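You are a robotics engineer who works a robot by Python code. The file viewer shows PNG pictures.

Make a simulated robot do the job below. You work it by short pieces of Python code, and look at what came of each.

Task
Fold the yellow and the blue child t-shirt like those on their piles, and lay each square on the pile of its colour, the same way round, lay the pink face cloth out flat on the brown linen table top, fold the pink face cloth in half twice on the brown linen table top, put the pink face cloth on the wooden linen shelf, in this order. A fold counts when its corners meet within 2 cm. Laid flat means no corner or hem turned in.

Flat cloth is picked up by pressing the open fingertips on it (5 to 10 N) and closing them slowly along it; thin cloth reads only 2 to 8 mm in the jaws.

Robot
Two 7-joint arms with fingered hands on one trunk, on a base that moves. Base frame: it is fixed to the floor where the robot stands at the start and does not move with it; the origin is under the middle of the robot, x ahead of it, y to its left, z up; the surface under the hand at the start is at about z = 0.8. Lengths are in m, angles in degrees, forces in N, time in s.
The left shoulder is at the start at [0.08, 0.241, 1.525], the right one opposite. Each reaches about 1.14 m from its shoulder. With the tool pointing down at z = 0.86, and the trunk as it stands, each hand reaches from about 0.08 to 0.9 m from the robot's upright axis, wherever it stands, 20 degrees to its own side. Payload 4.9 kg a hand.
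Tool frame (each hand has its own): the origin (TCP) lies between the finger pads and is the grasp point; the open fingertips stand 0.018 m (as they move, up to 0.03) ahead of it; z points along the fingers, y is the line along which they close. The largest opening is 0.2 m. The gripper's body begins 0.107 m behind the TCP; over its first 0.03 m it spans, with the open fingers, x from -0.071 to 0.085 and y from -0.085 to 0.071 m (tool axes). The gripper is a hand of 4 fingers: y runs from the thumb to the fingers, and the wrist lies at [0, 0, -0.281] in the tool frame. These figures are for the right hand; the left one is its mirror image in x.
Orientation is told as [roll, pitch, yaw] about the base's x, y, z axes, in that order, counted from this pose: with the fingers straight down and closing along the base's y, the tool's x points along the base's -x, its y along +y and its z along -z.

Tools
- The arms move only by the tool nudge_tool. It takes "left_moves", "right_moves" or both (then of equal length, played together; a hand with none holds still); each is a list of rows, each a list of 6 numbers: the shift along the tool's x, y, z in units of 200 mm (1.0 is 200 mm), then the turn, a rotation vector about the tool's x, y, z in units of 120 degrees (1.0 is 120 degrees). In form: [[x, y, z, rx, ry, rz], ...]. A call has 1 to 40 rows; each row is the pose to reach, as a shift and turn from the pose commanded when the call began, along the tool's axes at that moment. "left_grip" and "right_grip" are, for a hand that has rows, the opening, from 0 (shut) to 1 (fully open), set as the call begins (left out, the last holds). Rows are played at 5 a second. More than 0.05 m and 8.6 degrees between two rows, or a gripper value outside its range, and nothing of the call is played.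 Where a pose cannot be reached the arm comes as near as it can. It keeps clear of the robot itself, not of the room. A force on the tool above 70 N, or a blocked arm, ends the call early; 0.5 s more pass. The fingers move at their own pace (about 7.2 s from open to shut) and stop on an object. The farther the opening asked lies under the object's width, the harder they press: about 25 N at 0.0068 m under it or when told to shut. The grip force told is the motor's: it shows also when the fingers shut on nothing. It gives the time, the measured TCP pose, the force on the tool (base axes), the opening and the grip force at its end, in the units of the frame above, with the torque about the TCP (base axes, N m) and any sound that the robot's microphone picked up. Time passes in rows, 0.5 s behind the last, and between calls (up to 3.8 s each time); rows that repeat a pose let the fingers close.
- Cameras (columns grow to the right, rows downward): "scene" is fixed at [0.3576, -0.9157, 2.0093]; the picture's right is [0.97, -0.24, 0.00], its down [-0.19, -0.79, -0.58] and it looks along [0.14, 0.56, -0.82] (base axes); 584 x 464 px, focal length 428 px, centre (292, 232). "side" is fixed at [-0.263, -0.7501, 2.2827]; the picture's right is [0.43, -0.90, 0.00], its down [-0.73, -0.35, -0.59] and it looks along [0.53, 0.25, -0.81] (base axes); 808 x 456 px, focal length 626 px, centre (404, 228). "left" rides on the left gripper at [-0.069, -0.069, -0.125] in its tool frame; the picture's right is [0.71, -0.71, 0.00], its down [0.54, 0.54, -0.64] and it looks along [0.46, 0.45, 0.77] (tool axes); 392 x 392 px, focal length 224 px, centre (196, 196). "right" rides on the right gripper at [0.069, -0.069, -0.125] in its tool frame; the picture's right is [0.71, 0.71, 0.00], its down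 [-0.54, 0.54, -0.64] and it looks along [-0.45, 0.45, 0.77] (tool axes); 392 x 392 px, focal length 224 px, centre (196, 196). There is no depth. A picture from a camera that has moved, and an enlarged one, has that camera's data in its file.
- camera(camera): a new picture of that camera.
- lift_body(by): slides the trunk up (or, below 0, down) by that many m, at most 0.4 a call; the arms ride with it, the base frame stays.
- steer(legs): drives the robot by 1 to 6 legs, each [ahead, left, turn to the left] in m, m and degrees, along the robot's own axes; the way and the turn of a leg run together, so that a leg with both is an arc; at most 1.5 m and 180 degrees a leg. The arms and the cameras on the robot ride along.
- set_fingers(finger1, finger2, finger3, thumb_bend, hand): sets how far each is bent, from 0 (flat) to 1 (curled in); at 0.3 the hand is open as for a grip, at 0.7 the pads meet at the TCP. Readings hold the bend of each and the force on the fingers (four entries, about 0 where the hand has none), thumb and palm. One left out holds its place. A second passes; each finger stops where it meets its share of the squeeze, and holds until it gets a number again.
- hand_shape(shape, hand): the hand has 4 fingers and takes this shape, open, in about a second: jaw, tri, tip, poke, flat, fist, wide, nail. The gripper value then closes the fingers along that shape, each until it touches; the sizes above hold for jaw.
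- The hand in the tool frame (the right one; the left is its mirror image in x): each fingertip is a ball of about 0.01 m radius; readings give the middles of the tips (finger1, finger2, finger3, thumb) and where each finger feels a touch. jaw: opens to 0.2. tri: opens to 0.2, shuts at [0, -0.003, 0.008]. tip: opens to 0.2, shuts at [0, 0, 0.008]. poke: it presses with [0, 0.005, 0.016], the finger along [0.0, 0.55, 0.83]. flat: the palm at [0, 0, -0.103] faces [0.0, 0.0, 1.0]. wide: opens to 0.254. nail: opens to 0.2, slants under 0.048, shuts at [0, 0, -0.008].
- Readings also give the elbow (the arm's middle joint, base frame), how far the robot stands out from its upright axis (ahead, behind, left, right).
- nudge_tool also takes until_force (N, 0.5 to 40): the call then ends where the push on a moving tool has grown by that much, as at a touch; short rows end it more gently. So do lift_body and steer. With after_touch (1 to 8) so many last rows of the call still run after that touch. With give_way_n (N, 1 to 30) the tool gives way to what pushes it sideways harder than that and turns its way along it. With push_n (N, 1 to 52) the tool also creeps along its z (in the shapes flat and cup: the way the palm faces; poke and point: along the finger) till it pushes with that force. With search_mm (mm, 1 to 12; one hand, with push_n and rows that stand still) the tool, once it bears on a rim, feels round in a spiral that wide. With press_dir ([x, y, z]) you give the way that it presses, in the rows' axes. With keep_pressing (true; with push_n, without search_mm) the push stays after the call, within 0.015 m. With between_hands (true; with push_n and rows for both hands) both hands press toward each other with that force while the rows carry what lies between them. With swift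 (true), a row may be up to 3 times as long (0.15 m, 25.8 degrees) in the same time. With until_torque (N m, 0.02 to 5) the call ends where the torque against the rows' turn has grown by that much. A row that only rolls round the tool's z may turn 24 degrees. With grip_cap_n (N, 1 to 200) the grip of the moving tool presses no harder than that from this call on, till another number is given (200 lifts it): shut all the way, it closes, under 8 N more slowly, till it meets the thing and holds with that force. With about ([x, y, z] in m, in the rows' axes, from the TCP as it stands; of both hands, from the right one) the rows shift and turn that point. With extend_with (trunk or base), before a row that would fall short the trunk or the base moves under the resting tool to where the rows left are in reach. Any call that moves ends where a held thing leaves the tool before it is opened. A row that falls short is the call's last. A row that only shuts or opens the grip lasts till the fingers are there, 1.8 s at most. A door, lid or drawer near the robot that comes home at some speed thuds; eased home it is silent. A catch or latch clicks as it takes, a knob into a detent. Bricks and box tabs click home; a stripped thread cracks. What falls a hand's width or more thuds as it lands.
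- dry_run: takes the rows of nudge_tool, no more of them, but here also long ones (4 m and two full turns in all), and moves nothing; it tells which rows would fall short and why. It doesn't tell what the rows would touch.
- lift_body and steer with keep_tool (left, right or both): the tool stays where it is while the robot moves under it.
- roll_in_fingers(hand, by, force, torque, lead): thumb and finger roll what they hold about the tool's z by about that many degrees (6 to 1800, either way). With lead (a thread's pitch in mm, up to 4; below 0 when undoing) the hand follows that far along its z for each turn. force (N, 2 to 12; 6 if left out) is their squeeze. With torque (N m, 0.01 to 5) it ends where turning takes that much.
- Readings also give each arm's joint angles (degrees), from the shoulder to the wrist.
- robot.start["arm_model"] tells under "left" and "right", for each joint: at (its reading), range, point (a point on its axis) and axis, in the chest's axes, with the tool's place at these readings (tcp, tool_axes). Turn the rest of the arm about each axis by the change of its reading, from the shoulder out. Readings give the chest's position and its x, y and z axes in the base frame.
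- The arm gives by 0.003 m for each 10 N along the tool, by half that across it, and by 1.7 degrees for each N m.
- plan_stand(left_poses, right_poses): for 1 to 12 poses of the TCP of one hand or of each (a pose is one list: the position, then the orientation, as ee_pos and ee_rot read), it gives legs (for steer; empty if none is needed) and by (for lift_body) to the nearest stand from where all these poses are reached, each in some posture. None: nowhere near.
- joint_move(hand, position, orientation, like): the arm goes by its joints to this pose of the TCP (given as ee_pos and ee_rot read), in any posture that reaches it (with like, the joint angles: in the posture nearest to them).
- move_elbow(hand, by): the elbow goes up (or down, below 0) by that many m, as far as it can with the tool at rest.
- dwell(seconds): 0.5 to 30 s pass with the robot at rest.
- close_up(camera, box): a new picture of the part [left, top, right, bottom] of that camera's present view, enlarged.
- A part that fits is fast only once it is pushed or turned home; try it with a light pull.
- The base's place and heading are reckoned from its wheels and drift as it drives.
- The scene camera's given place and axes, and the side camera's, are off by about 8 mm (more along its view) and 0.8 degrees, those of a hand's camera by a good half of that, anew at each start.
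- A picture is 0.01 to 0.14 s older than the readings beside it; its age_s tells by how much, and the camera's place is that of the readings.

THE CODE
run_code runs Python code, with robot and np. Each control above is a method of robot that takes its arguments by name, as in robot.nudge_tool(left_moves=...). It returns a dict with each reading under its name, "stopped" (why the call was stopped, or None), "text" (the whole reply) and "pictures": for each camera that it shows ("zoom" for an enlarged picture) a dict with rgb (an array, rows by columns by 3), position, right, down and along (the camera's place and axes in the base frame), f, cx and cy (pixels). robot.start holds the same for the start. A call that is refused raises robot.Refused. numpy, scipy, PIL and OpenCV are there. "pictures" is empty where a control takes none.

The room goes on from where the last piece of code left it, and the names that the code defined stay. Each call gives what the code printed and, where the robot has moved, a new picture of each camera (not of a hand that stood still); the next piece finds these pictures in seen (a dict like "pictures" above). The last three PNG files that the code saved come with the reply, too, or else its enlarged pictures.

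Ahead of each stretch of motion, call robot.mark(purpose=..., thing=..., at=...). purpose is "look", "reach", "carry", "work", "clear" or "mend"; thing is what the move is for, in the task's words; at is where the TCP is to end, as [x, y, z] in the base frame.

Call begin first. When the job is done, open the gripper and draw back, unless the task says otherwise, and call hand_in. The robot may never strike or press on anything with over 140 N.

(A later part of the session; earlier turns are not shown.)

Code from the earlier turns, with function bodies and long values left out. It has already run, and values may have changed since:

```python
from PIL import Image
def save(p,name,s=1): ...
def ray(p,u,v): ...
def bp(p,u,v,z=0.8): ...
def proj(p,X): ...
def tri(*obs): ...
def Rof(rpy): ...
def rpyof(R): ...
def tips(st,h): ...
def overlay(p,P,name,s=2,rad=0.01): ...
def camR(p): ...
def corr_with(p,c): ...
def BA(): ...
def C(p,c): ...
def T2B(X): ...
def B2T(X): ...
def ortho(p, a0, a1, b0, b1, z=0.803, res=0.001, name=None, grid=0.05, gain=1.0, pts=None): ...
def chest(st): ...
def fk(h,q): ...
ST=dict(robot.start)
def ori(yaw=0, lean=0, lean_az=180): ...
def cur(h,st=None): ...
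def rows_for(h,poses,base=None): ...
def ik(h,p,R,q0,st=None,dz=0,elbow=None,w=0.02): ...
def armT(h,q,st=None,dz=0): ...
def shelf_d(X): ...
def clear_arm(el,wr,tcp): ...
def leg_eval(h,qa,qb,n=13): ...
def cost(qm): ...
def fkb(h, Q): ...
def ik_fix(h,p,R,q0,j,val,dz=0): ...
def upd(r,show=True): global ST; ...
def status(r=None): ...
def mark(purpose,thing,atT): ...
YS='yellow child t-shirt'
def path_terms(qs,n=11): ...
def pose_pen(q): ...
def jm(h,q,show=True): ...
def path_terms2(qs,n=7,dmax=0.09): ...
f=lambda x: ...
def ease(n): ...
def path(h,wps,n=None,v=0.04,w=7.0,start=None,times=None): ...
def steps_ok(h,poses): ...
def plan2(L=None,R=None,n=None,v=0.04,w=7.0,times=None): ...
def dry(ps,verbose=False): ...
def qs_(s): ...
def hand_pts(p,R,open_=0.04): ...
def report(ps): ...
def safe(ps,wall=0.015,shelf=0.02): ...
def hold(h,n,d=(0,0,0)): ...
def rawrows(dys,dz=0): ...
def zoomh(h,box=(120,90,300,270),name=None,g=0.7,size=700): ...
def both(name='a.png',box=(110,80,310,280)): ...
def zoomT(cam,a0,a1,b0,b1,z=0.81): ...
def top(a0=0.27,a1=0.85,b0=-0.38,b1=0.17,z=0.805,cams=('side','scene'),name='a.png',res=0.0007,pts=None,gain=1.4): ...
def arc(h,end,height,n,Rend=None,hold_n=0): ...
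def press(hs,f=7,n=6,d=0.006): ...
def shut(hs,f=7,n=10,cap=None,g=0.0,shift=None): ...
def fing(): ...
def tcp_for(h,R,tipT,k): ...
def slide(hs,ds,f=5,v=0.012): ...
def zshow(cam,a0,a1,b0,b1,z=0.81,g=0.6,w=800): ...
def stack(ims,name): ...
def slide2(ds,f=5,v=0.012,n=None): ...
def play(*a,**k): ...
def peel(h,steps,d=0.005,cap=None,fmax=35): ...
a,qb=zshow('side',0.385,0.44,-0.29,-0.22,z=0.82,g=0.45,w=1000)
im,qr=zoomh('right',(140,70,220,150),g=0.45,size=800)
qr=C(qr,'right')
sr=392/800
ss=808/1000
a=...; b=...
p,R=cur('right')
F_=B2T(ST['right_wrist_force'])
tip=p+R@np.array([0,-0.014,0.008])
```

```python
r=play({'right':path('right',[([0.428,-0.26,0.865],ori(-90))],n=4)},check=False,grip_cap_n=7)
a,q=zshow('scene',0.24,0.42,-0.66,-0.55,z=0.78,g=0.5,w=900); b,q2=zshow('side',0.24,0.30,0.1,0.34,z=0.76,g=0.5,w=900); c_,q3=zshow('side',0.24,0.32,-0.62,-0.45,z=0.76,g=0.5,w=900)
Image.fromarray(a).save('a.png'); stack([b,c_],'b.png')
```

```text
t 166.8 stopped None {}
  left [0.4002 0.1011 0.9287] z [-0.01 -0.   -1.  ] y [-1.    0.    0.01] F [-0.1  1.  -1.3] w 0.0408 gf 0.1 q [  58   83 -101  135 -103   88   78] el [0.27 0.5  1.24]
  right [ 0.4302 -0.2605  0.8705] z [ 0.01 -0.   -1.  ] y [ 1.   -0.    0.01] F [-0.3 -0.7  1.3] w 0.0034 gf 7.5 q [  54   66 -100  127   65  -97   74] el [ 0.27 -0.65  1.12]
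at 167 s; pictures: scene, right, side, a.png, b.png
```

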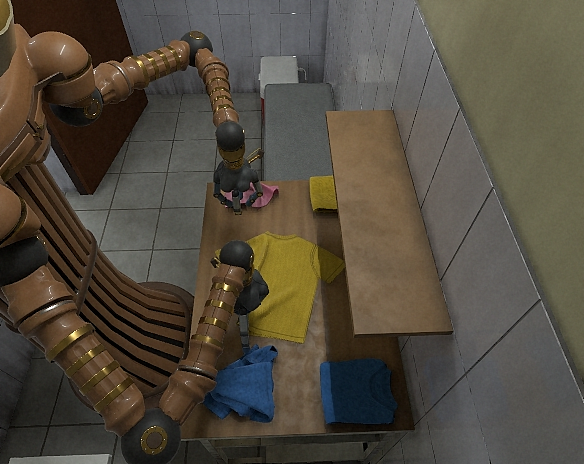

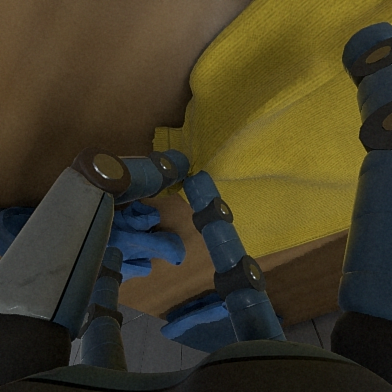

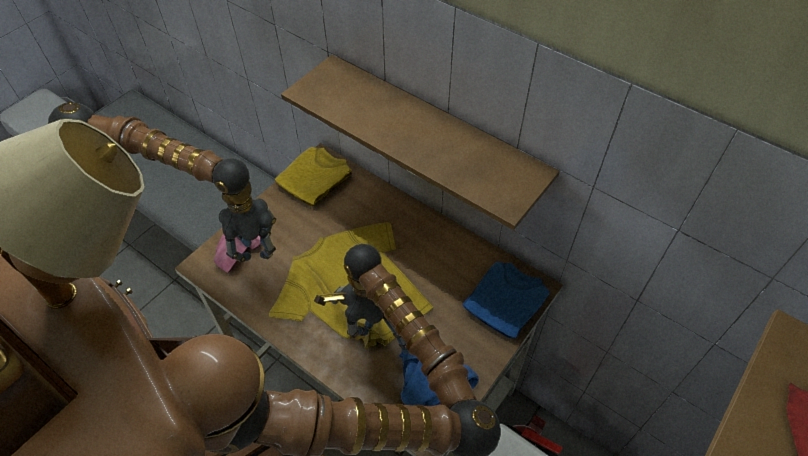

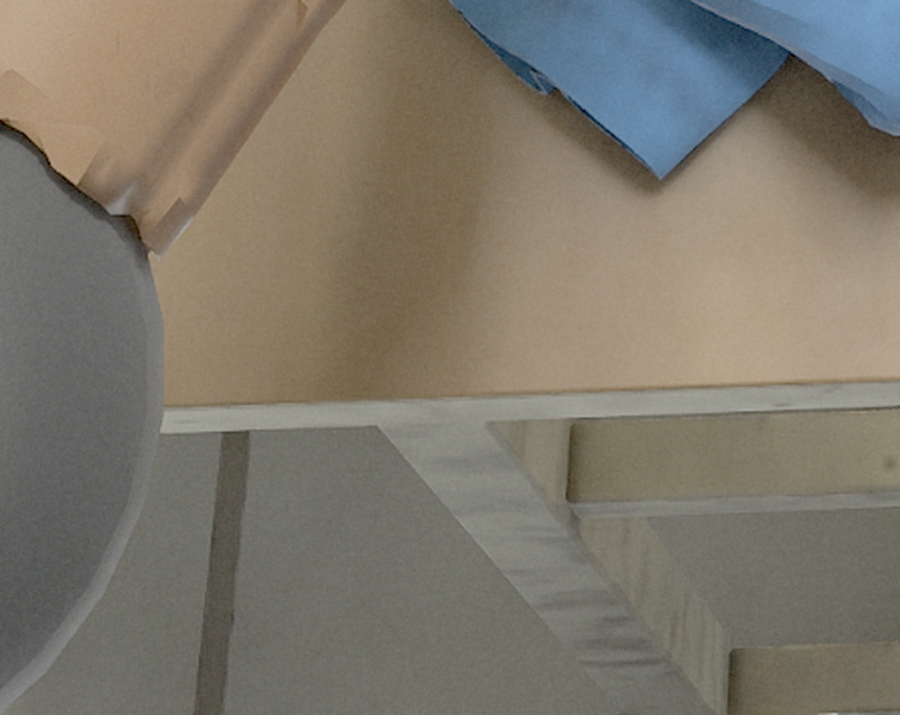

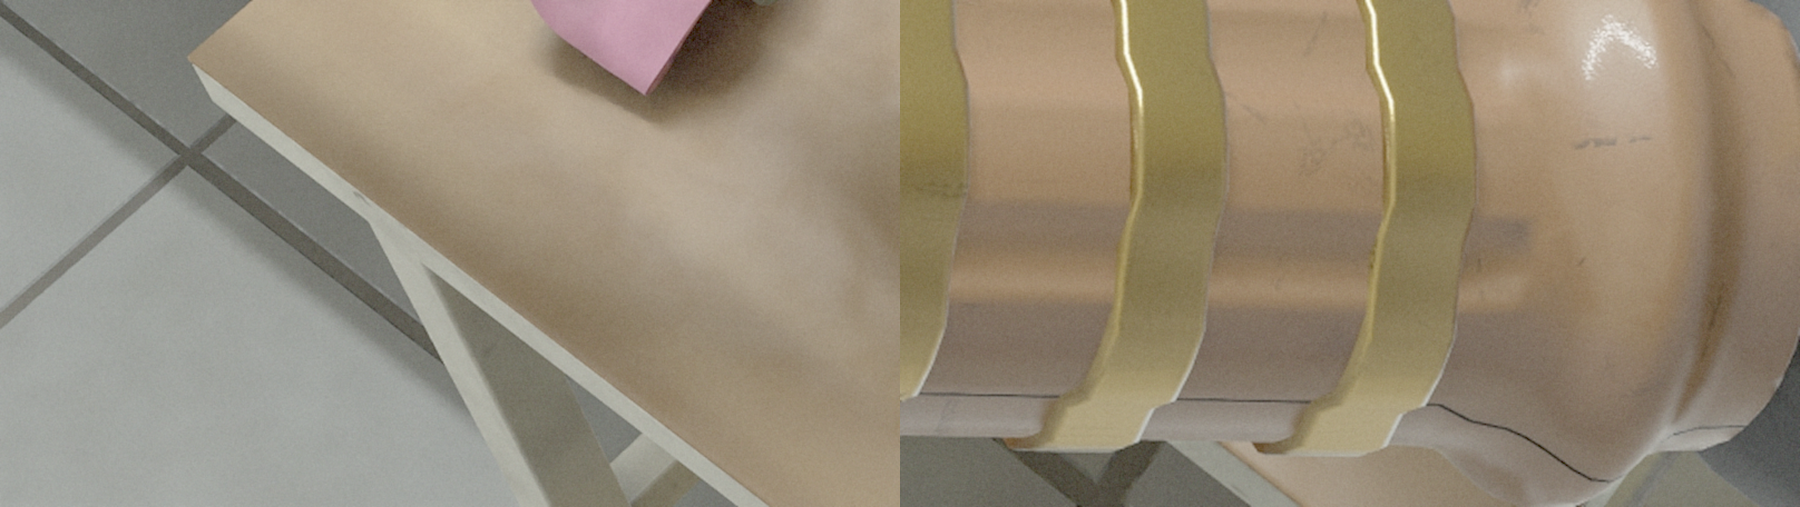

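```python
import inspect
print(status())
```

```text
left [0.4002 0.1011 0.9287] z [-0.01 -0.   -1.  ] y [-1.    0.    0.01] F [-0.1  1.  -1.3] w 0.0408 gf 0.1 q [  58   83 -101  135 -103   88   78] el [0.27 0.5  1.24]
  right [ 0.4302 -0.2605  0.8705] z [ 0.01 -0.   -1.  ] y [ 1.   -0.    0.01] F [-0.3 -0.7  1.3] w 0.0034 gf 7.5 q [  54   66 -100  127   65  -97   74] el [ 0.27 -0.65  1.12]
None
at 167 s; pictures: none, as the robot has not moved
```

```python
from PIL import Image
ps_={}
for cam in ['scene','side','right']:
    r=robot.camera(camera=cam)
    ps_[cam]=r['pictures'][cam]
    Image.fromarray(ps_[cam]['rgb']).resize((ps_[cam]['rgb'].shape[1]*2,ps_[cam]['rgb'].shape[0]*2),Image.LANCZOS).save(f'now_{cam}.png')
print(r['text'])
```

```text
taken
at 167 s; pictures: now_scene.png, now_side.png, now_right.png
```

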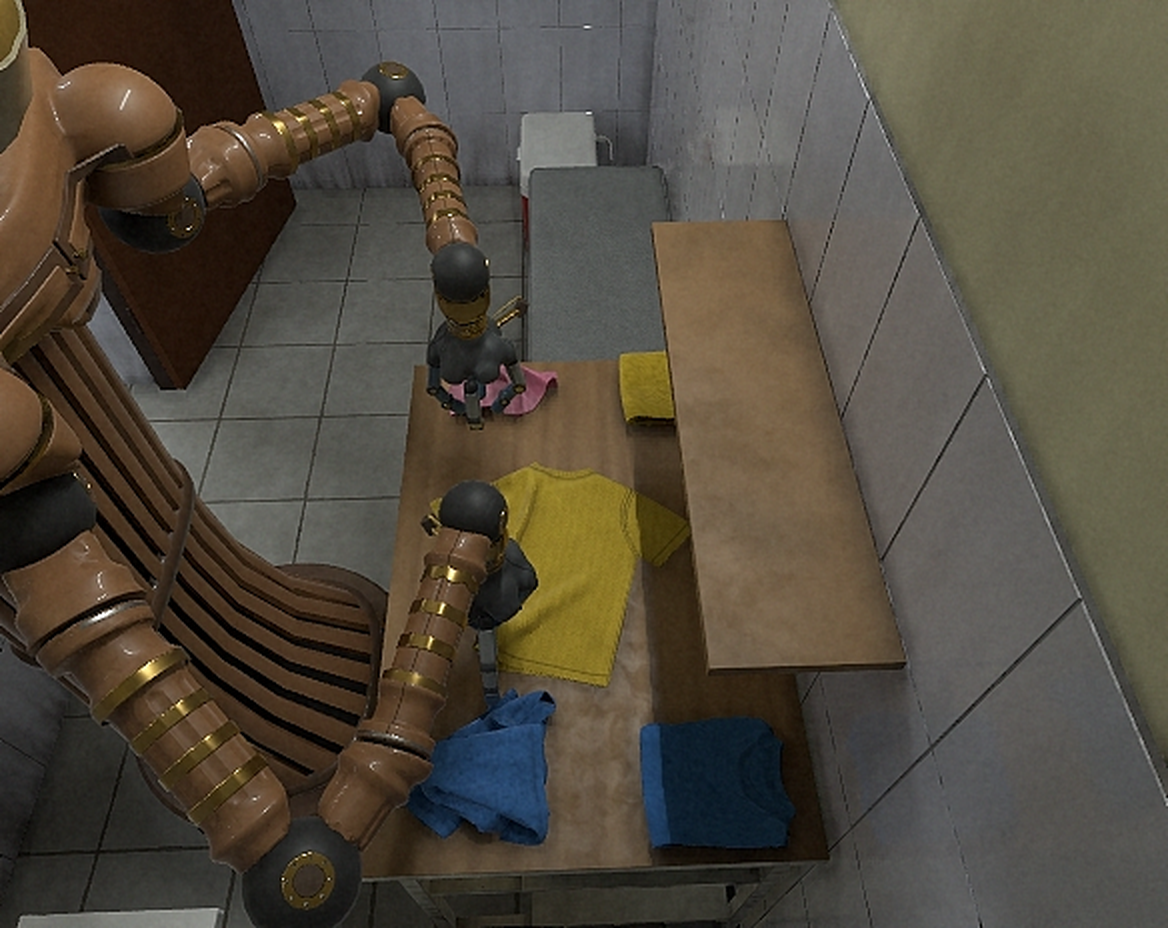

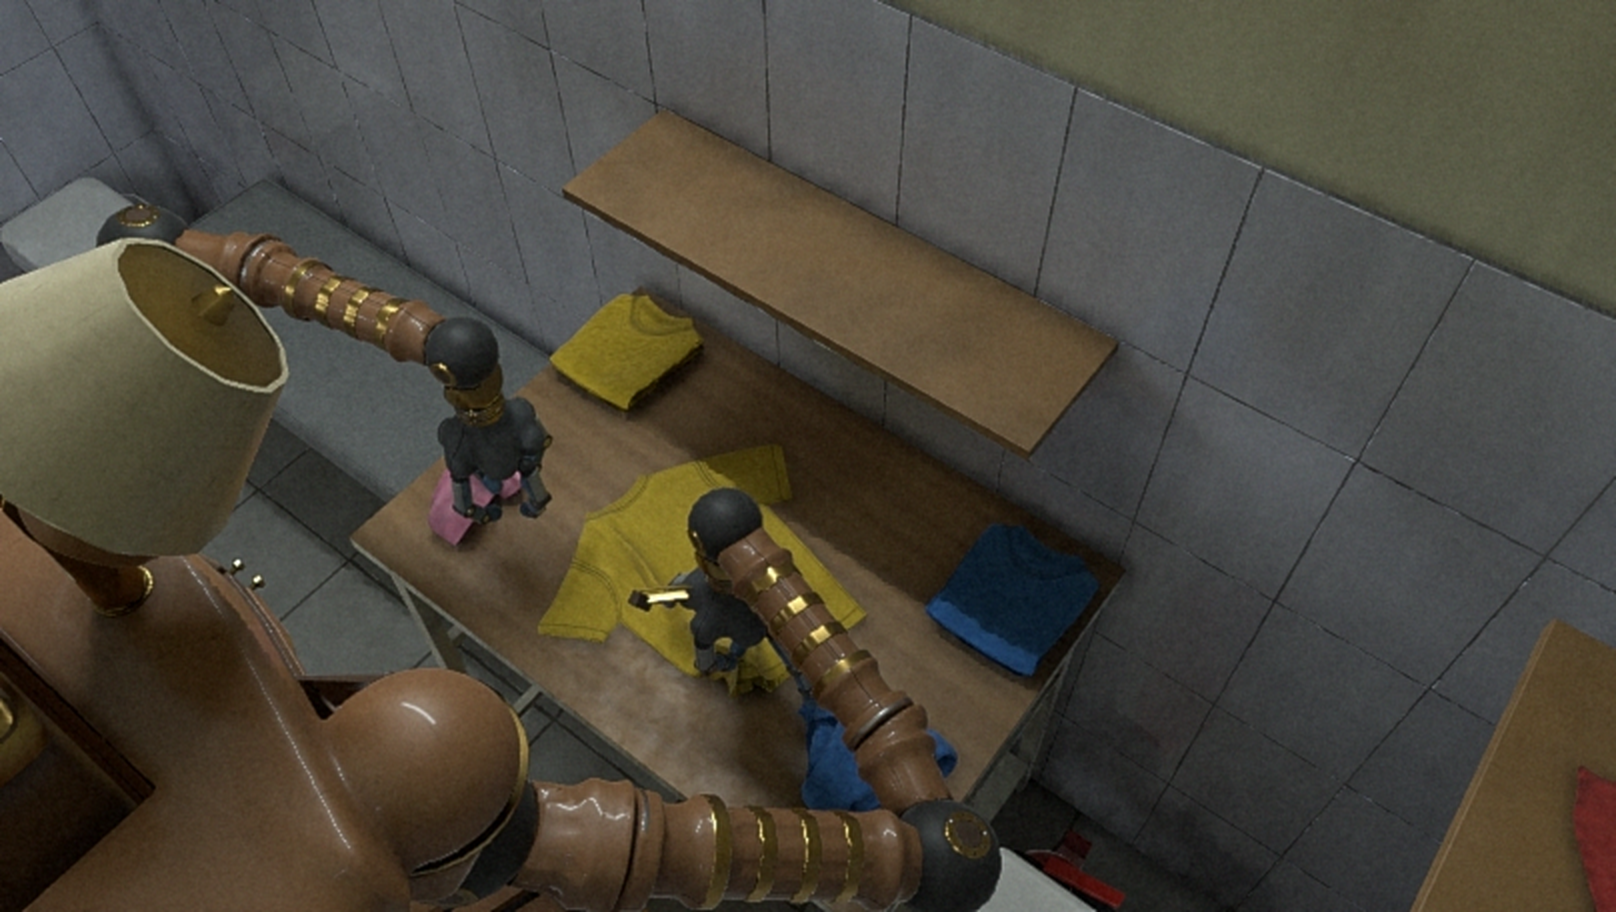

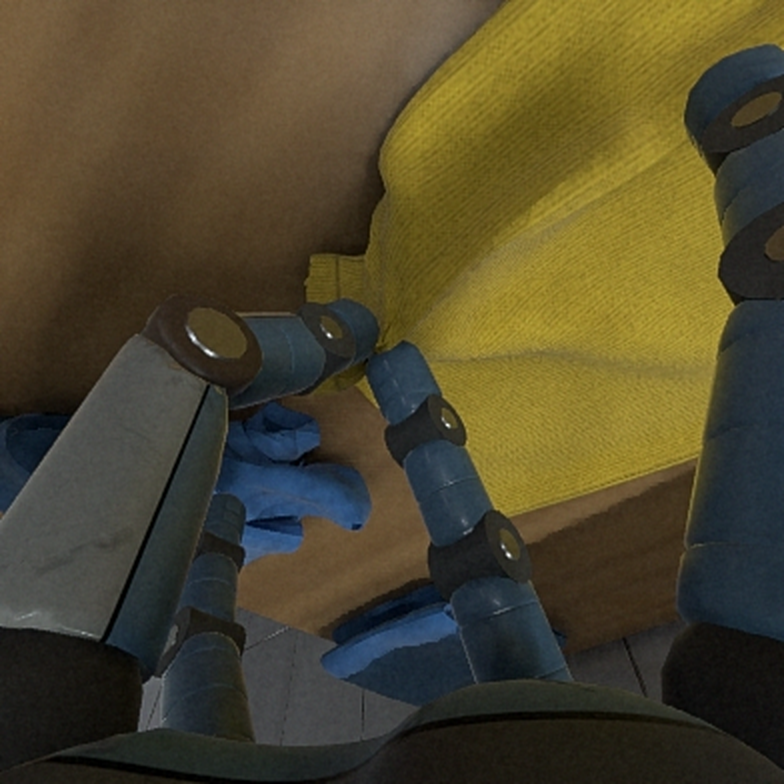

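```python
def tug(h,steps,dvec,cap=None,fmax=40,drop=True):
    fm=0
    for i in range(steps):
        kw={'grip_cap_n':cap} if cap else {}
        d=cur(h)[1].T@np.array(dvec,float)/0.2
        r=upd(robot.nudge_tool(**{h+'_moves':[[*map(float,d/2),0,0,0],[*map(float,d),0,0,0]]},**kw),False)
        F_=B2T(ST[h+'_wrist_force']); f=np.linalg.norm(F_); print(cur(h)[0].round(4),F_.round(1),ST[h+'_gripper_width'],ST[h+'_finger_force'],r['stopped'])
        if r['stopped'] or f>fmax or (drop and fm>8 and f<0.5*fm): break
        fm=max(fm,f)
mark('mend',YS,(0.33,-0.26,0.845))
p,R=cur('right')
play(plan2(R=[((0.385,-0.26,0.850),R)]),grip_cap_n=25)
tug('right',8,(-0.008,0,0),fmax=22)
im,q=zoomh('right',(100,60,320,280),g=0.55)
im2,q2=zshow('side',0.27,0.6,-0.38,-0.12)
stack([im,im2],'a.png')
```

```text
t 167.7 stopped None {}
  left [0.4    0.1012 0.9289] z [-0.01 -0.   -1.  ] y [-1.    0.    0.01] F [ 0.1  1.4 -0.4] w 0.0408 gf 0.1 q [  58   83 -101  135 -103   88   77] el [0.27 0.5  1.24]
  right [ 0.3844 -0.2589  0.8512] z [ 0.01  0.   -1.  ] y [ 1.   -0.    0.01] F [-0.1  0.1  1.3] w 0.0031 gf 25.2 q [  57   65 -105  133   61  -96   78] el [ 0.26 -0.65  1.1 ]
[ 0.3767 -0.2594  0.8507] [1.1 0.2 0.6] 0.0031 25.2 None
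[ 0.3684 -0.2599  0.851 ] [ 1.8  0.8 -0.3] 0.0031 25.2 None
[ 0.3608 -0.2601  0.8508] [ 1.7  1.3 -0.8] 0.003 24.5 None
[ 0.3539 -0.2594  0.8502] [ 4.8  1.  -2.3] 0.003 24.9 None
[ 0.3471 -0.26    0.8496] [ 8.3  1.2 -3.2] 0.003 25.0 None
[ 0.3414 -0.2601  0.849 ] [12.6  1.  -6.7] 0.0029 24.3 None
[ 0.3295 -0.2595  0.8508] [ 4.7 -0.4 -3.2] 0.003 24.7 None
at 173 s; pictures: scene, right, side, a.png
```

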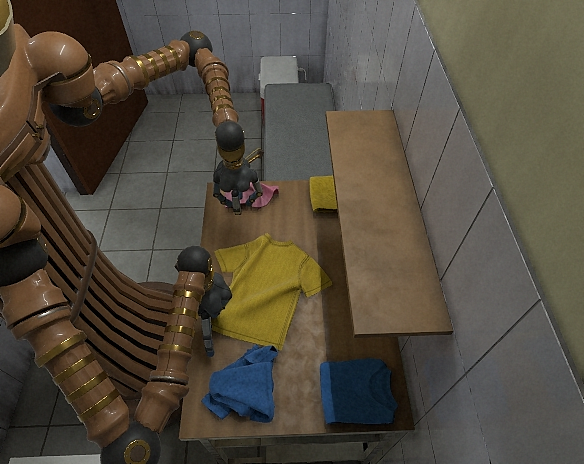

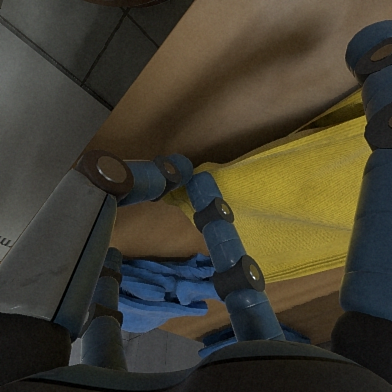

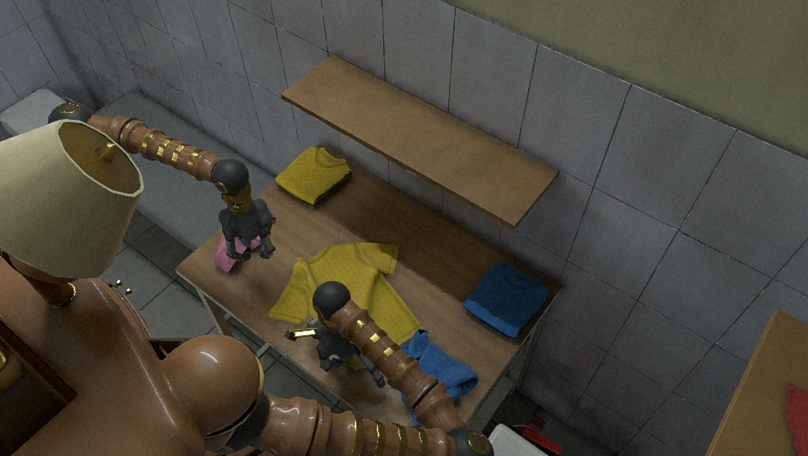

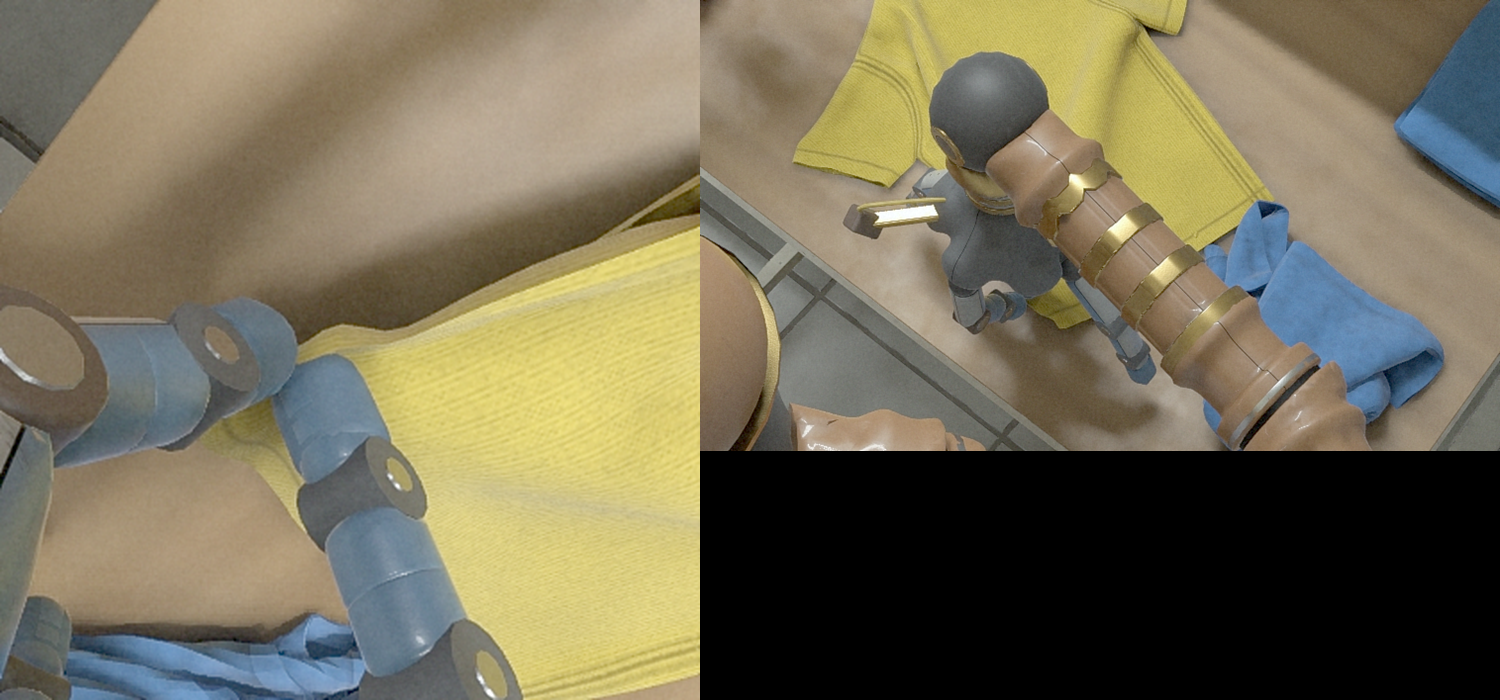

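```python
tug('right',6,(-0.008,0,0),fmax=24)
im,q=zoomh('right',(100,60,392,300),g=0.55)
im2,q2=zshow('scene',0.25,0.6,-0.38,-0.12)
stack([im,im2],'a.png')
```

```text
[ 0.3233 -0.2601  0.85  ] [ 5.8 -0.7 -2.9] 0.0024 24.8 None
[ 0.3126 -0.2604  0.8511] [-1.1 -1.4  1. ] 0.0008 0.1 stopped in row 2 (right hand): the held thing left the tool; the commanded pose is now the measured one
at 176 s; pictures: scene, right, side, a.png
```

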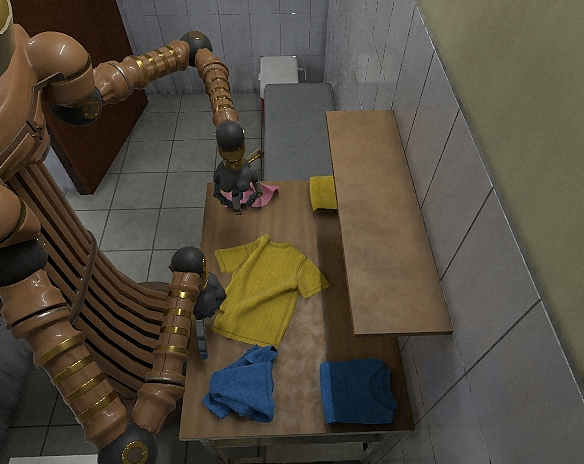

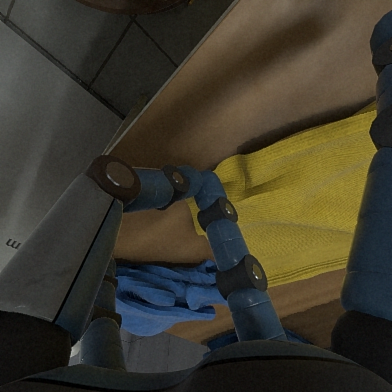

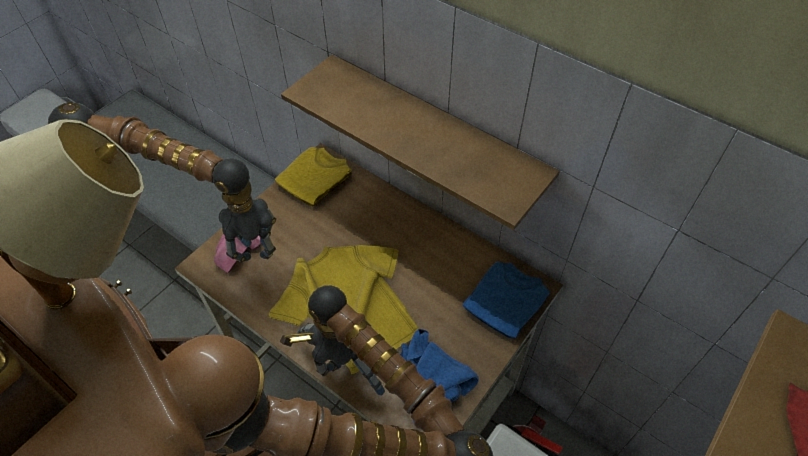

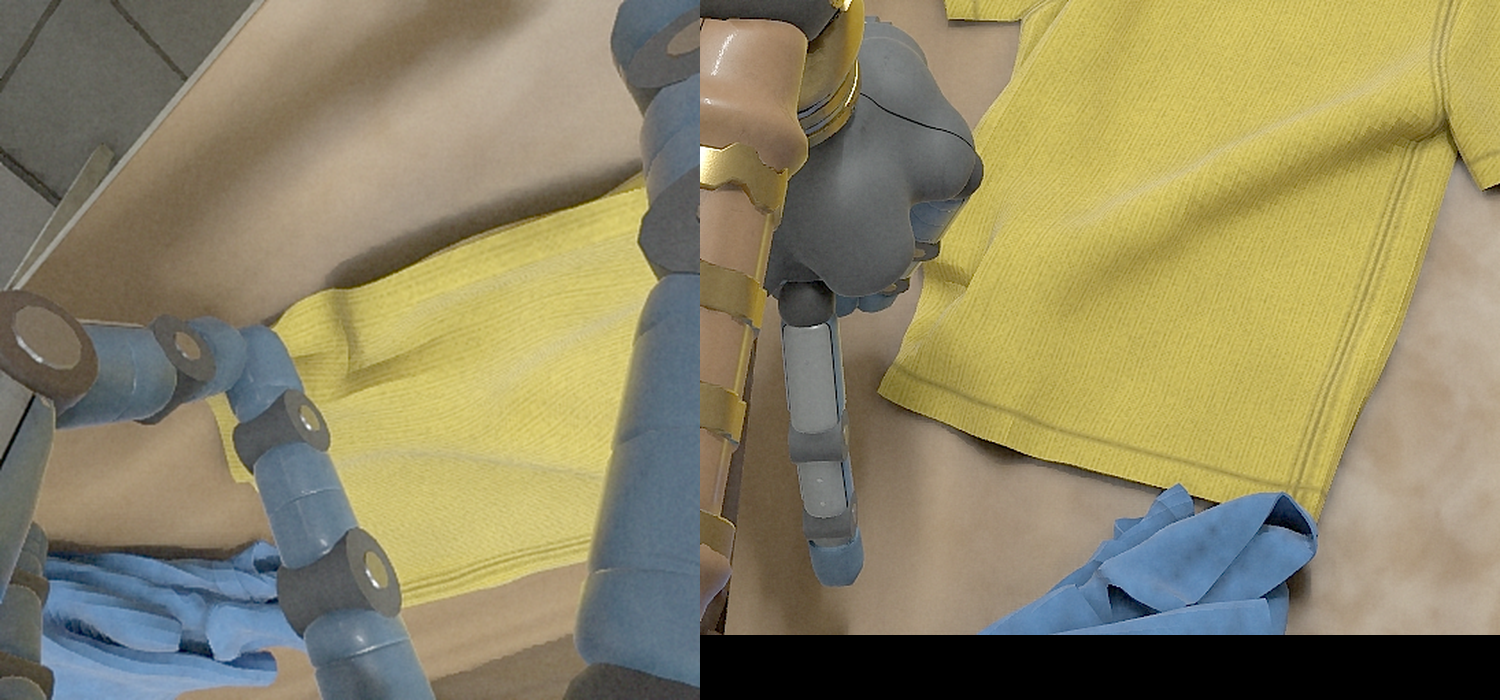

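```python
qs=top(0.25,0.85,-0.42,0.17,res=0.0008,pts=[(0.41,-0.258,0.8),(0.325,0.0,0.8)])
print({k:v for k,v in ST.items() if k.startswith('right')})
```

```text
{'right_ee_pos': [0.2522, -0.3193, 0.8511], 'right_ee_rot': [0.1, 0.1, -101.6], 'right_wrist_force': [-1.4, -1.1, 1.0], 'right_moment': [0.3, -0.06, -0.11], 'right_gripper_width': 0.0008, 'right_finger_force': 0.1, 'right_shape': 'tip', 'right_bend': [0.11, 0.7, 0.11, 0.68], 'right_finger forces': [0.0, 0.0, 0.0, 0.0, 0.0, 0.1], 'right_fingertips': [[0.1365, -0.0002, -0.0065], [0.0029, 0.0045, 0.0102], [-0.1365, 0.0003, -0.0053], [0.0004, -0.0109, 0.0061]], 'right_joint angles': [60.7, 63.3, -111.0, 141.9, 57.3, -98.9, 83.3], 'right_elbow': [0.085, -0.698, 1.091], "right joints allow a turn about the tool's z of": [100.0, -290.0], 'right_mean force': [-3.47, -0.89, 5.8], 'right_touch': [None, None, None, [0.0011, -0.046, 0.0191]]}
at 176 s; pictures: a.png
```

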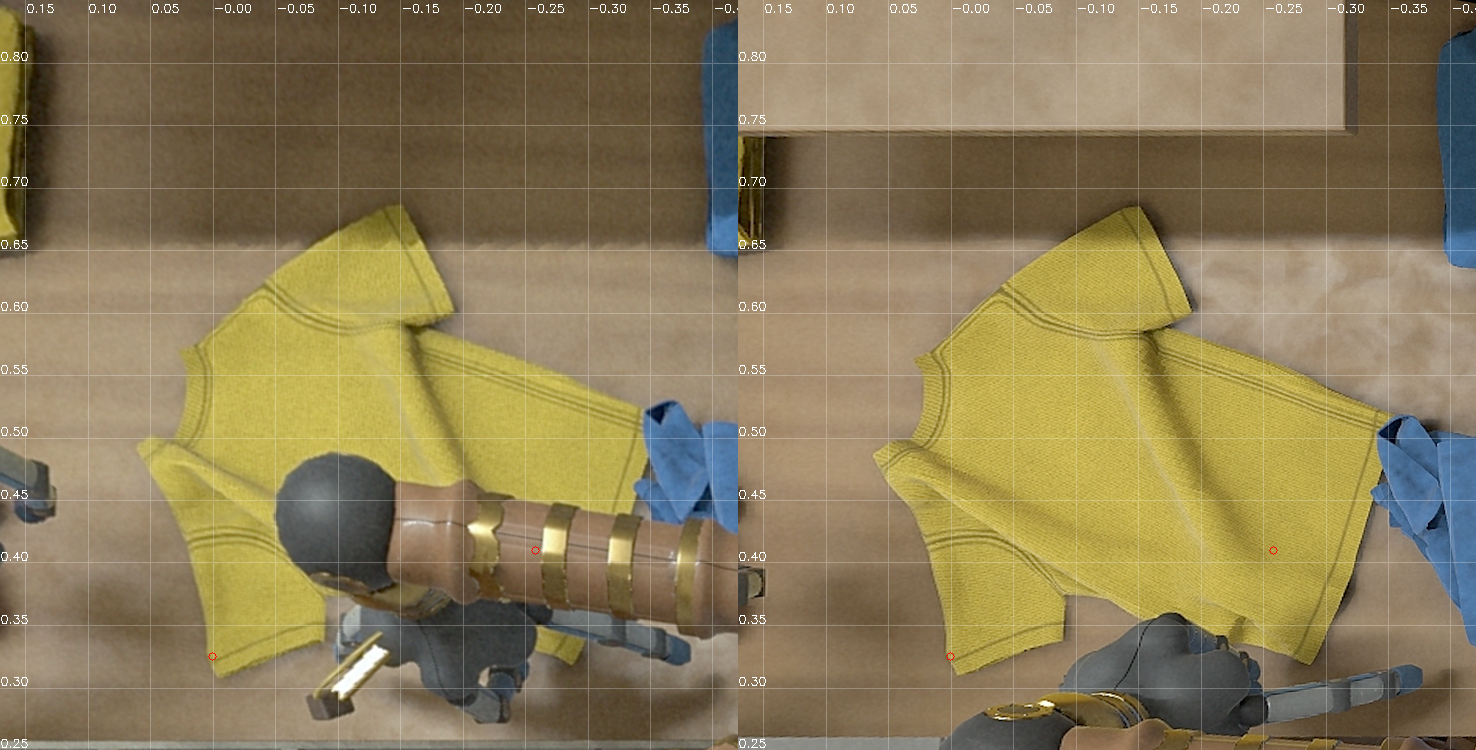

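```python
mark('mend',YS,(0.535,-0.135,0.822))
ps=safe(plan2(L=[((0.50,-0.06,0.90),ori(90)),((0.535,-0.135,0.86),ori(90)),((0.535,-0.135,0.832),ori(90))],
              R=[((0.32,-0.29,0.90),ori(-90)),((0.33,-0.35,0.94),ori(-90)),((0.335,-0.37,0.95),ori(-90))],n=14))
play(ps,lg=0.55,grip_cap_n=7)
press(['left'],7,n=7,d=0.009)
fing()
shut(['left'],7,n=14,cap=7)
fing()
im,q=zoomh('left',(100,70,320,290))
im2,q2=zshow('scene',0.3,0.72,-0.38,0.08)
stack([im,im2],'a.png')
```

```text
left 14 rows; wall gap 0.253 shelf gap 0.102 zmin 0.814
right 14 rows; wall gap 0.463 shelf gap 0.290 zmin 0.839
t 176.3 stopped stopped in row 1 (right hand): the held thing left the tool; the commanded pose is now the measured one {}
  left [0.4073 0.0915 0.9281] z [-0.01  0.   -1.  ] y [-1.    0.    0.01] F [-0.2  0.6  0. ] w 0.0708 gf 0.1 q [  56   82 -101  134 -103   88   78] el [0.28 0.49 1.24]
  right [ 0.314  -0.263   0.8556] z [-0.  0. -1.] y [ 1.    0.01 -0.  ] F [-1.9 -0.2  1. ] w 0.0 gf 3.3 q [  61   64 -110  142   58  -99   83] el [ 0.23 -0.67  1.09]
Traceback (most recent call last):
  File "code87", line 5, in <module>
    play(ps,lg=0.55,grip_cap_n=7)
    ~~~~^^^^^^^^^^^^^^^^^^^^^^^^^
  File "code76", line 4, in play
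    if r['stopped'] and not k.get('until_force'): raise RuntimeError('stopped: '+r['stopped'])
                                                  ^^^^^^^^^^^^^^^^^^^^^^^^^^^^^^^^^^^^^^^^^^^^
RuntimeError: stopped: stopped in row 1 (right hand): the held thing left the tool; the commanded pose is now the measured one
at 176 s; pictures: scene, right, left, side
```

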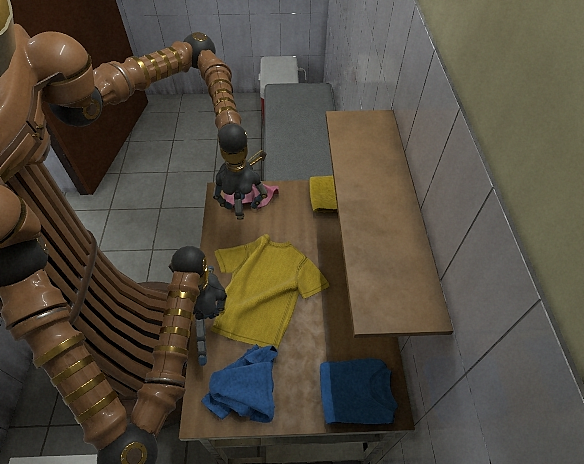

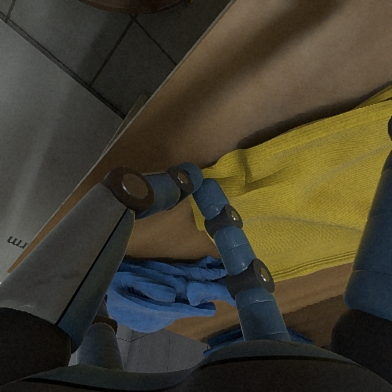

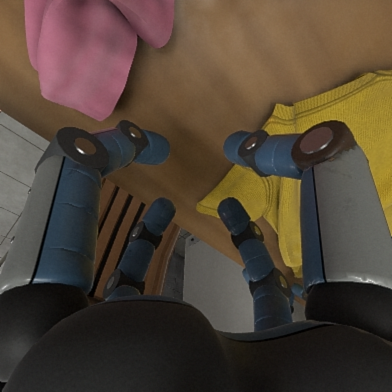

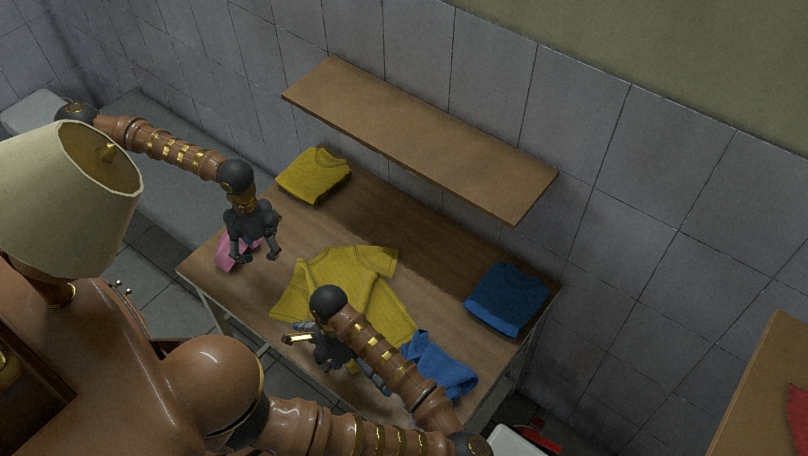

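```python
ps=safe(plan2(L=[((0.50,-0.06,0.90),ori(90)),((0.535,-0.135,0.86),ori(90)),((0.535,-0.135,0.832),ori(90))],
              R=[((0.32,-0.29,0.90),ori(-90)),((0.33,-0.35,0.94),ori(-90)),((0.335,-0.37,0.95),ori(-90))],n=14))
play(ps,lg=0.55,rg_=0.6,grip_cap_n=7)
press(['left'],7,n=7,d=0.009)
fing()
shut(['left'],7,n=14,cap=7)
fing()
im,q=zoomh('left',(100,70,320,290))
im2,q2=zshow('scene',0.3,0.72,-0.38,0.08)
stack([im,im2],'a.png')
```

```text
left 14 rows; wall gap 0.253 shelf gap 0.102 zmin 0.814
right 14 rows; wall gap 0.463 shelf gap 0.290 zmin 0.844
t 180.8 stopped None {}
  left [ 0.5344 -0.1343  0.8324] z [-0.  0. -1.] y [-1.  0.  0.] F [-0.4 -0.4  0. ] w 0.1097 gf 0.0 q [  22   75 -100   99 -107   83   79] el [0.42 0.26 1.18]
  right [ 0.3346 -0.369   0.9501] z [ 0.  0. -1.] y [1.   0.01 0.  ] F [ 0.4 -0.4  0.4] w 0.1194 gf 0.0 q [ 74  76 -98 145  76 -97  72] el [ 0.16 -0.75  1.19]
t 182.7 stopped None {}
  left [ 0.5352 -0.1352  0.8208] z [-0.  0. -1.] y [-1.  0.  0.] F [-2.2  0.4  8.4] w 0.1098 gf 0.0 q [  21   74 -101   98 -107   82   79] el [0.41 0.26 1.18]
  right [ 0.3344 -0.3692  0.9502] z [ 0.  0. -1.] y [ 1. -0.  0.] F [ 0.4 -0.2  0.3] w 0.1194 gf 0.1 q [ 74  76 -98 145  76 -97  72] el [ 0.16 -0.75  1.19]
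  left ff [0.0, 0.0, 0.0, 0.0, 0.1, 0.0] tips [[-65, 1, 8], [0, 65, 8], [64, 0, 8], [0, -65, 8]]
  right ff [0.1, 0.0, 0.0, 0.1, 0.0, 0.0] tips [[144, 1, -11], [0, 68, 8], [-146, 0, -13], [0, -70, 8]]
t 189.6 stopped None {}
  left [ 0.5352 -0.1349  0.8214] z [ 0.  0. -1.] y [-1.  0. -0.] F [-2.   0.8  7.1] w 0.0134 gf 6.9 q [  21   74 -101   98 -107   82   79] el [0.42 0.26 1.18]
  right [ 0.3344 -0.3692  0.9503] z [ 0.  0. -1.] y [ 1. -0.  0.] F [ 0.4 -0.2  0.2] w 0.1194 gf 0.1 q [ 74  76 -98 145  76 -97  72] el [ 0.16 -0.75  1.19]
  left ff [0.0, 0.0, 0.0, 0.0, 0.0, 0.0] tips [[-17, 0, 8], [0, 14, 9], [18, 0, 8], [0, -18, 8]]
  right ff [0.0, 0.0, 0.0, 0.1, 0.0, 0.0] tips [[144, 1, -11], [0, 68, 8], [-146, 0, -13], [0, -70, 8]]
at 190 s; pictures: scene, right, left, side, a.png
```

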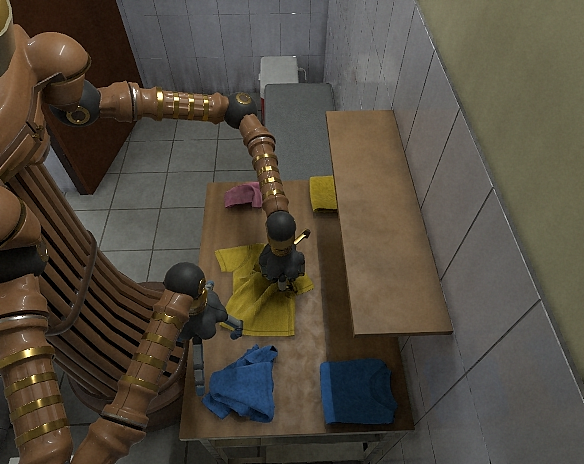

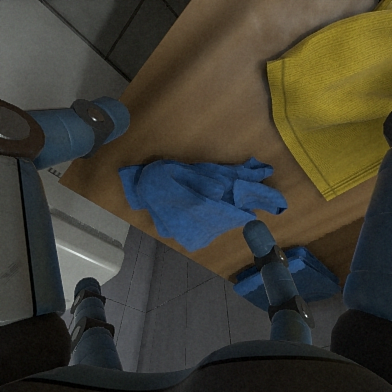

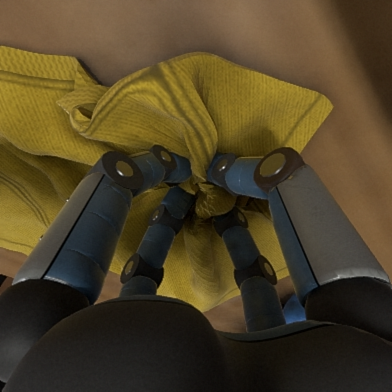

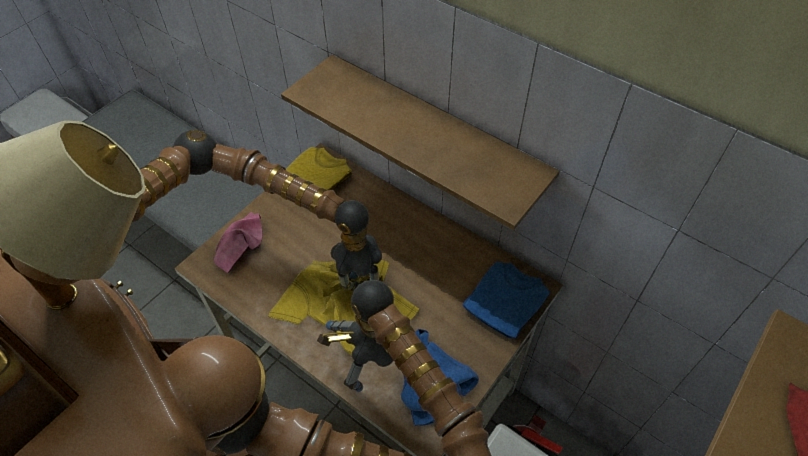

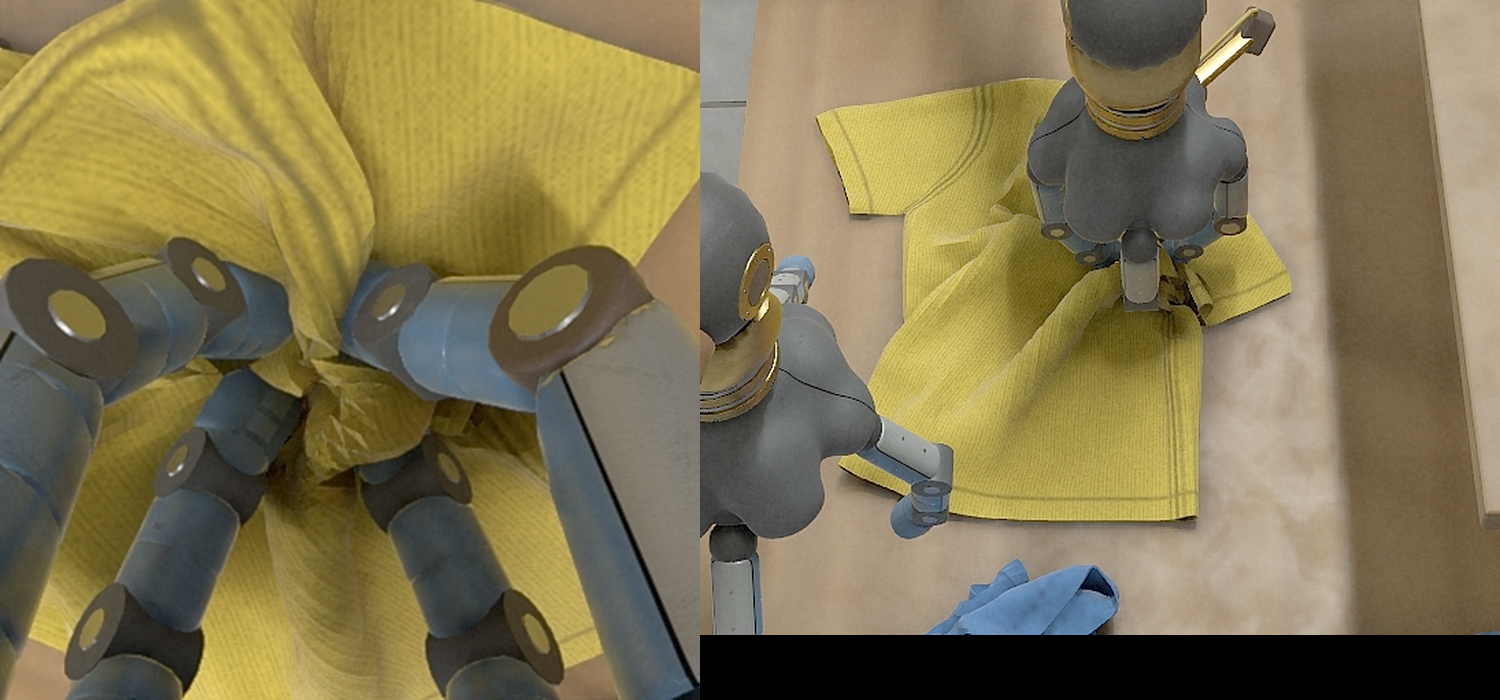

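```python
upd(robot.hand_shape(shape='jaw',hand='right'),False)
mark('mend',YS,(0.49,-0.24,0.822))
RL=ori(90,40,90)
ps=safe(plan2(L=[((0.54,-0.125,0.85),ori(90,15,90)),((0.55,-0.11,0.862),RL)],
              R=[((0.40,-0.33,0.93),ori(-90)),((0.48,-0.27,0.89),ori(-90))],n=10))
play(ps,rg_=0.45)
im,q=zoomh('right',(100,70,340,310),g=0.55)
im2,q2=zshow('scene',0.3,0.72,-0.38,0.08)
stack([im,im2],'a.png')
```

```text
left 10 rows; wall gap 0.238 shelf gap 0.104 zmin 0.766
right 10 rows; wall gap 0.318 shelf gap 0.152 zmin 0.872
t 193.6 stopped None {}
  left [ 0.5489 -0.1092  0.8595] z [ 0.01 -0.64 -0.77] y [-1.   -0.01 -0.  ] F [-0.8  0.7 -2.4] w 0.0132 gf 6.8 q [ 48  60 -96 105 -97  59  52] el [0.29 0.4  1.08]
  right [ 0.4797 -0.2689  0.8895] z [ 0.  0. -1.] y [1.   0.01 0.  ] F [-0.8  0.7  0.2] w 0.0904 gf 0.1 q [ 51  72 -97 121  70 -93  70] el [ 0.3  -0.65  1.16]
at 194 s; pictures: scene, right, left, side, a.png
```

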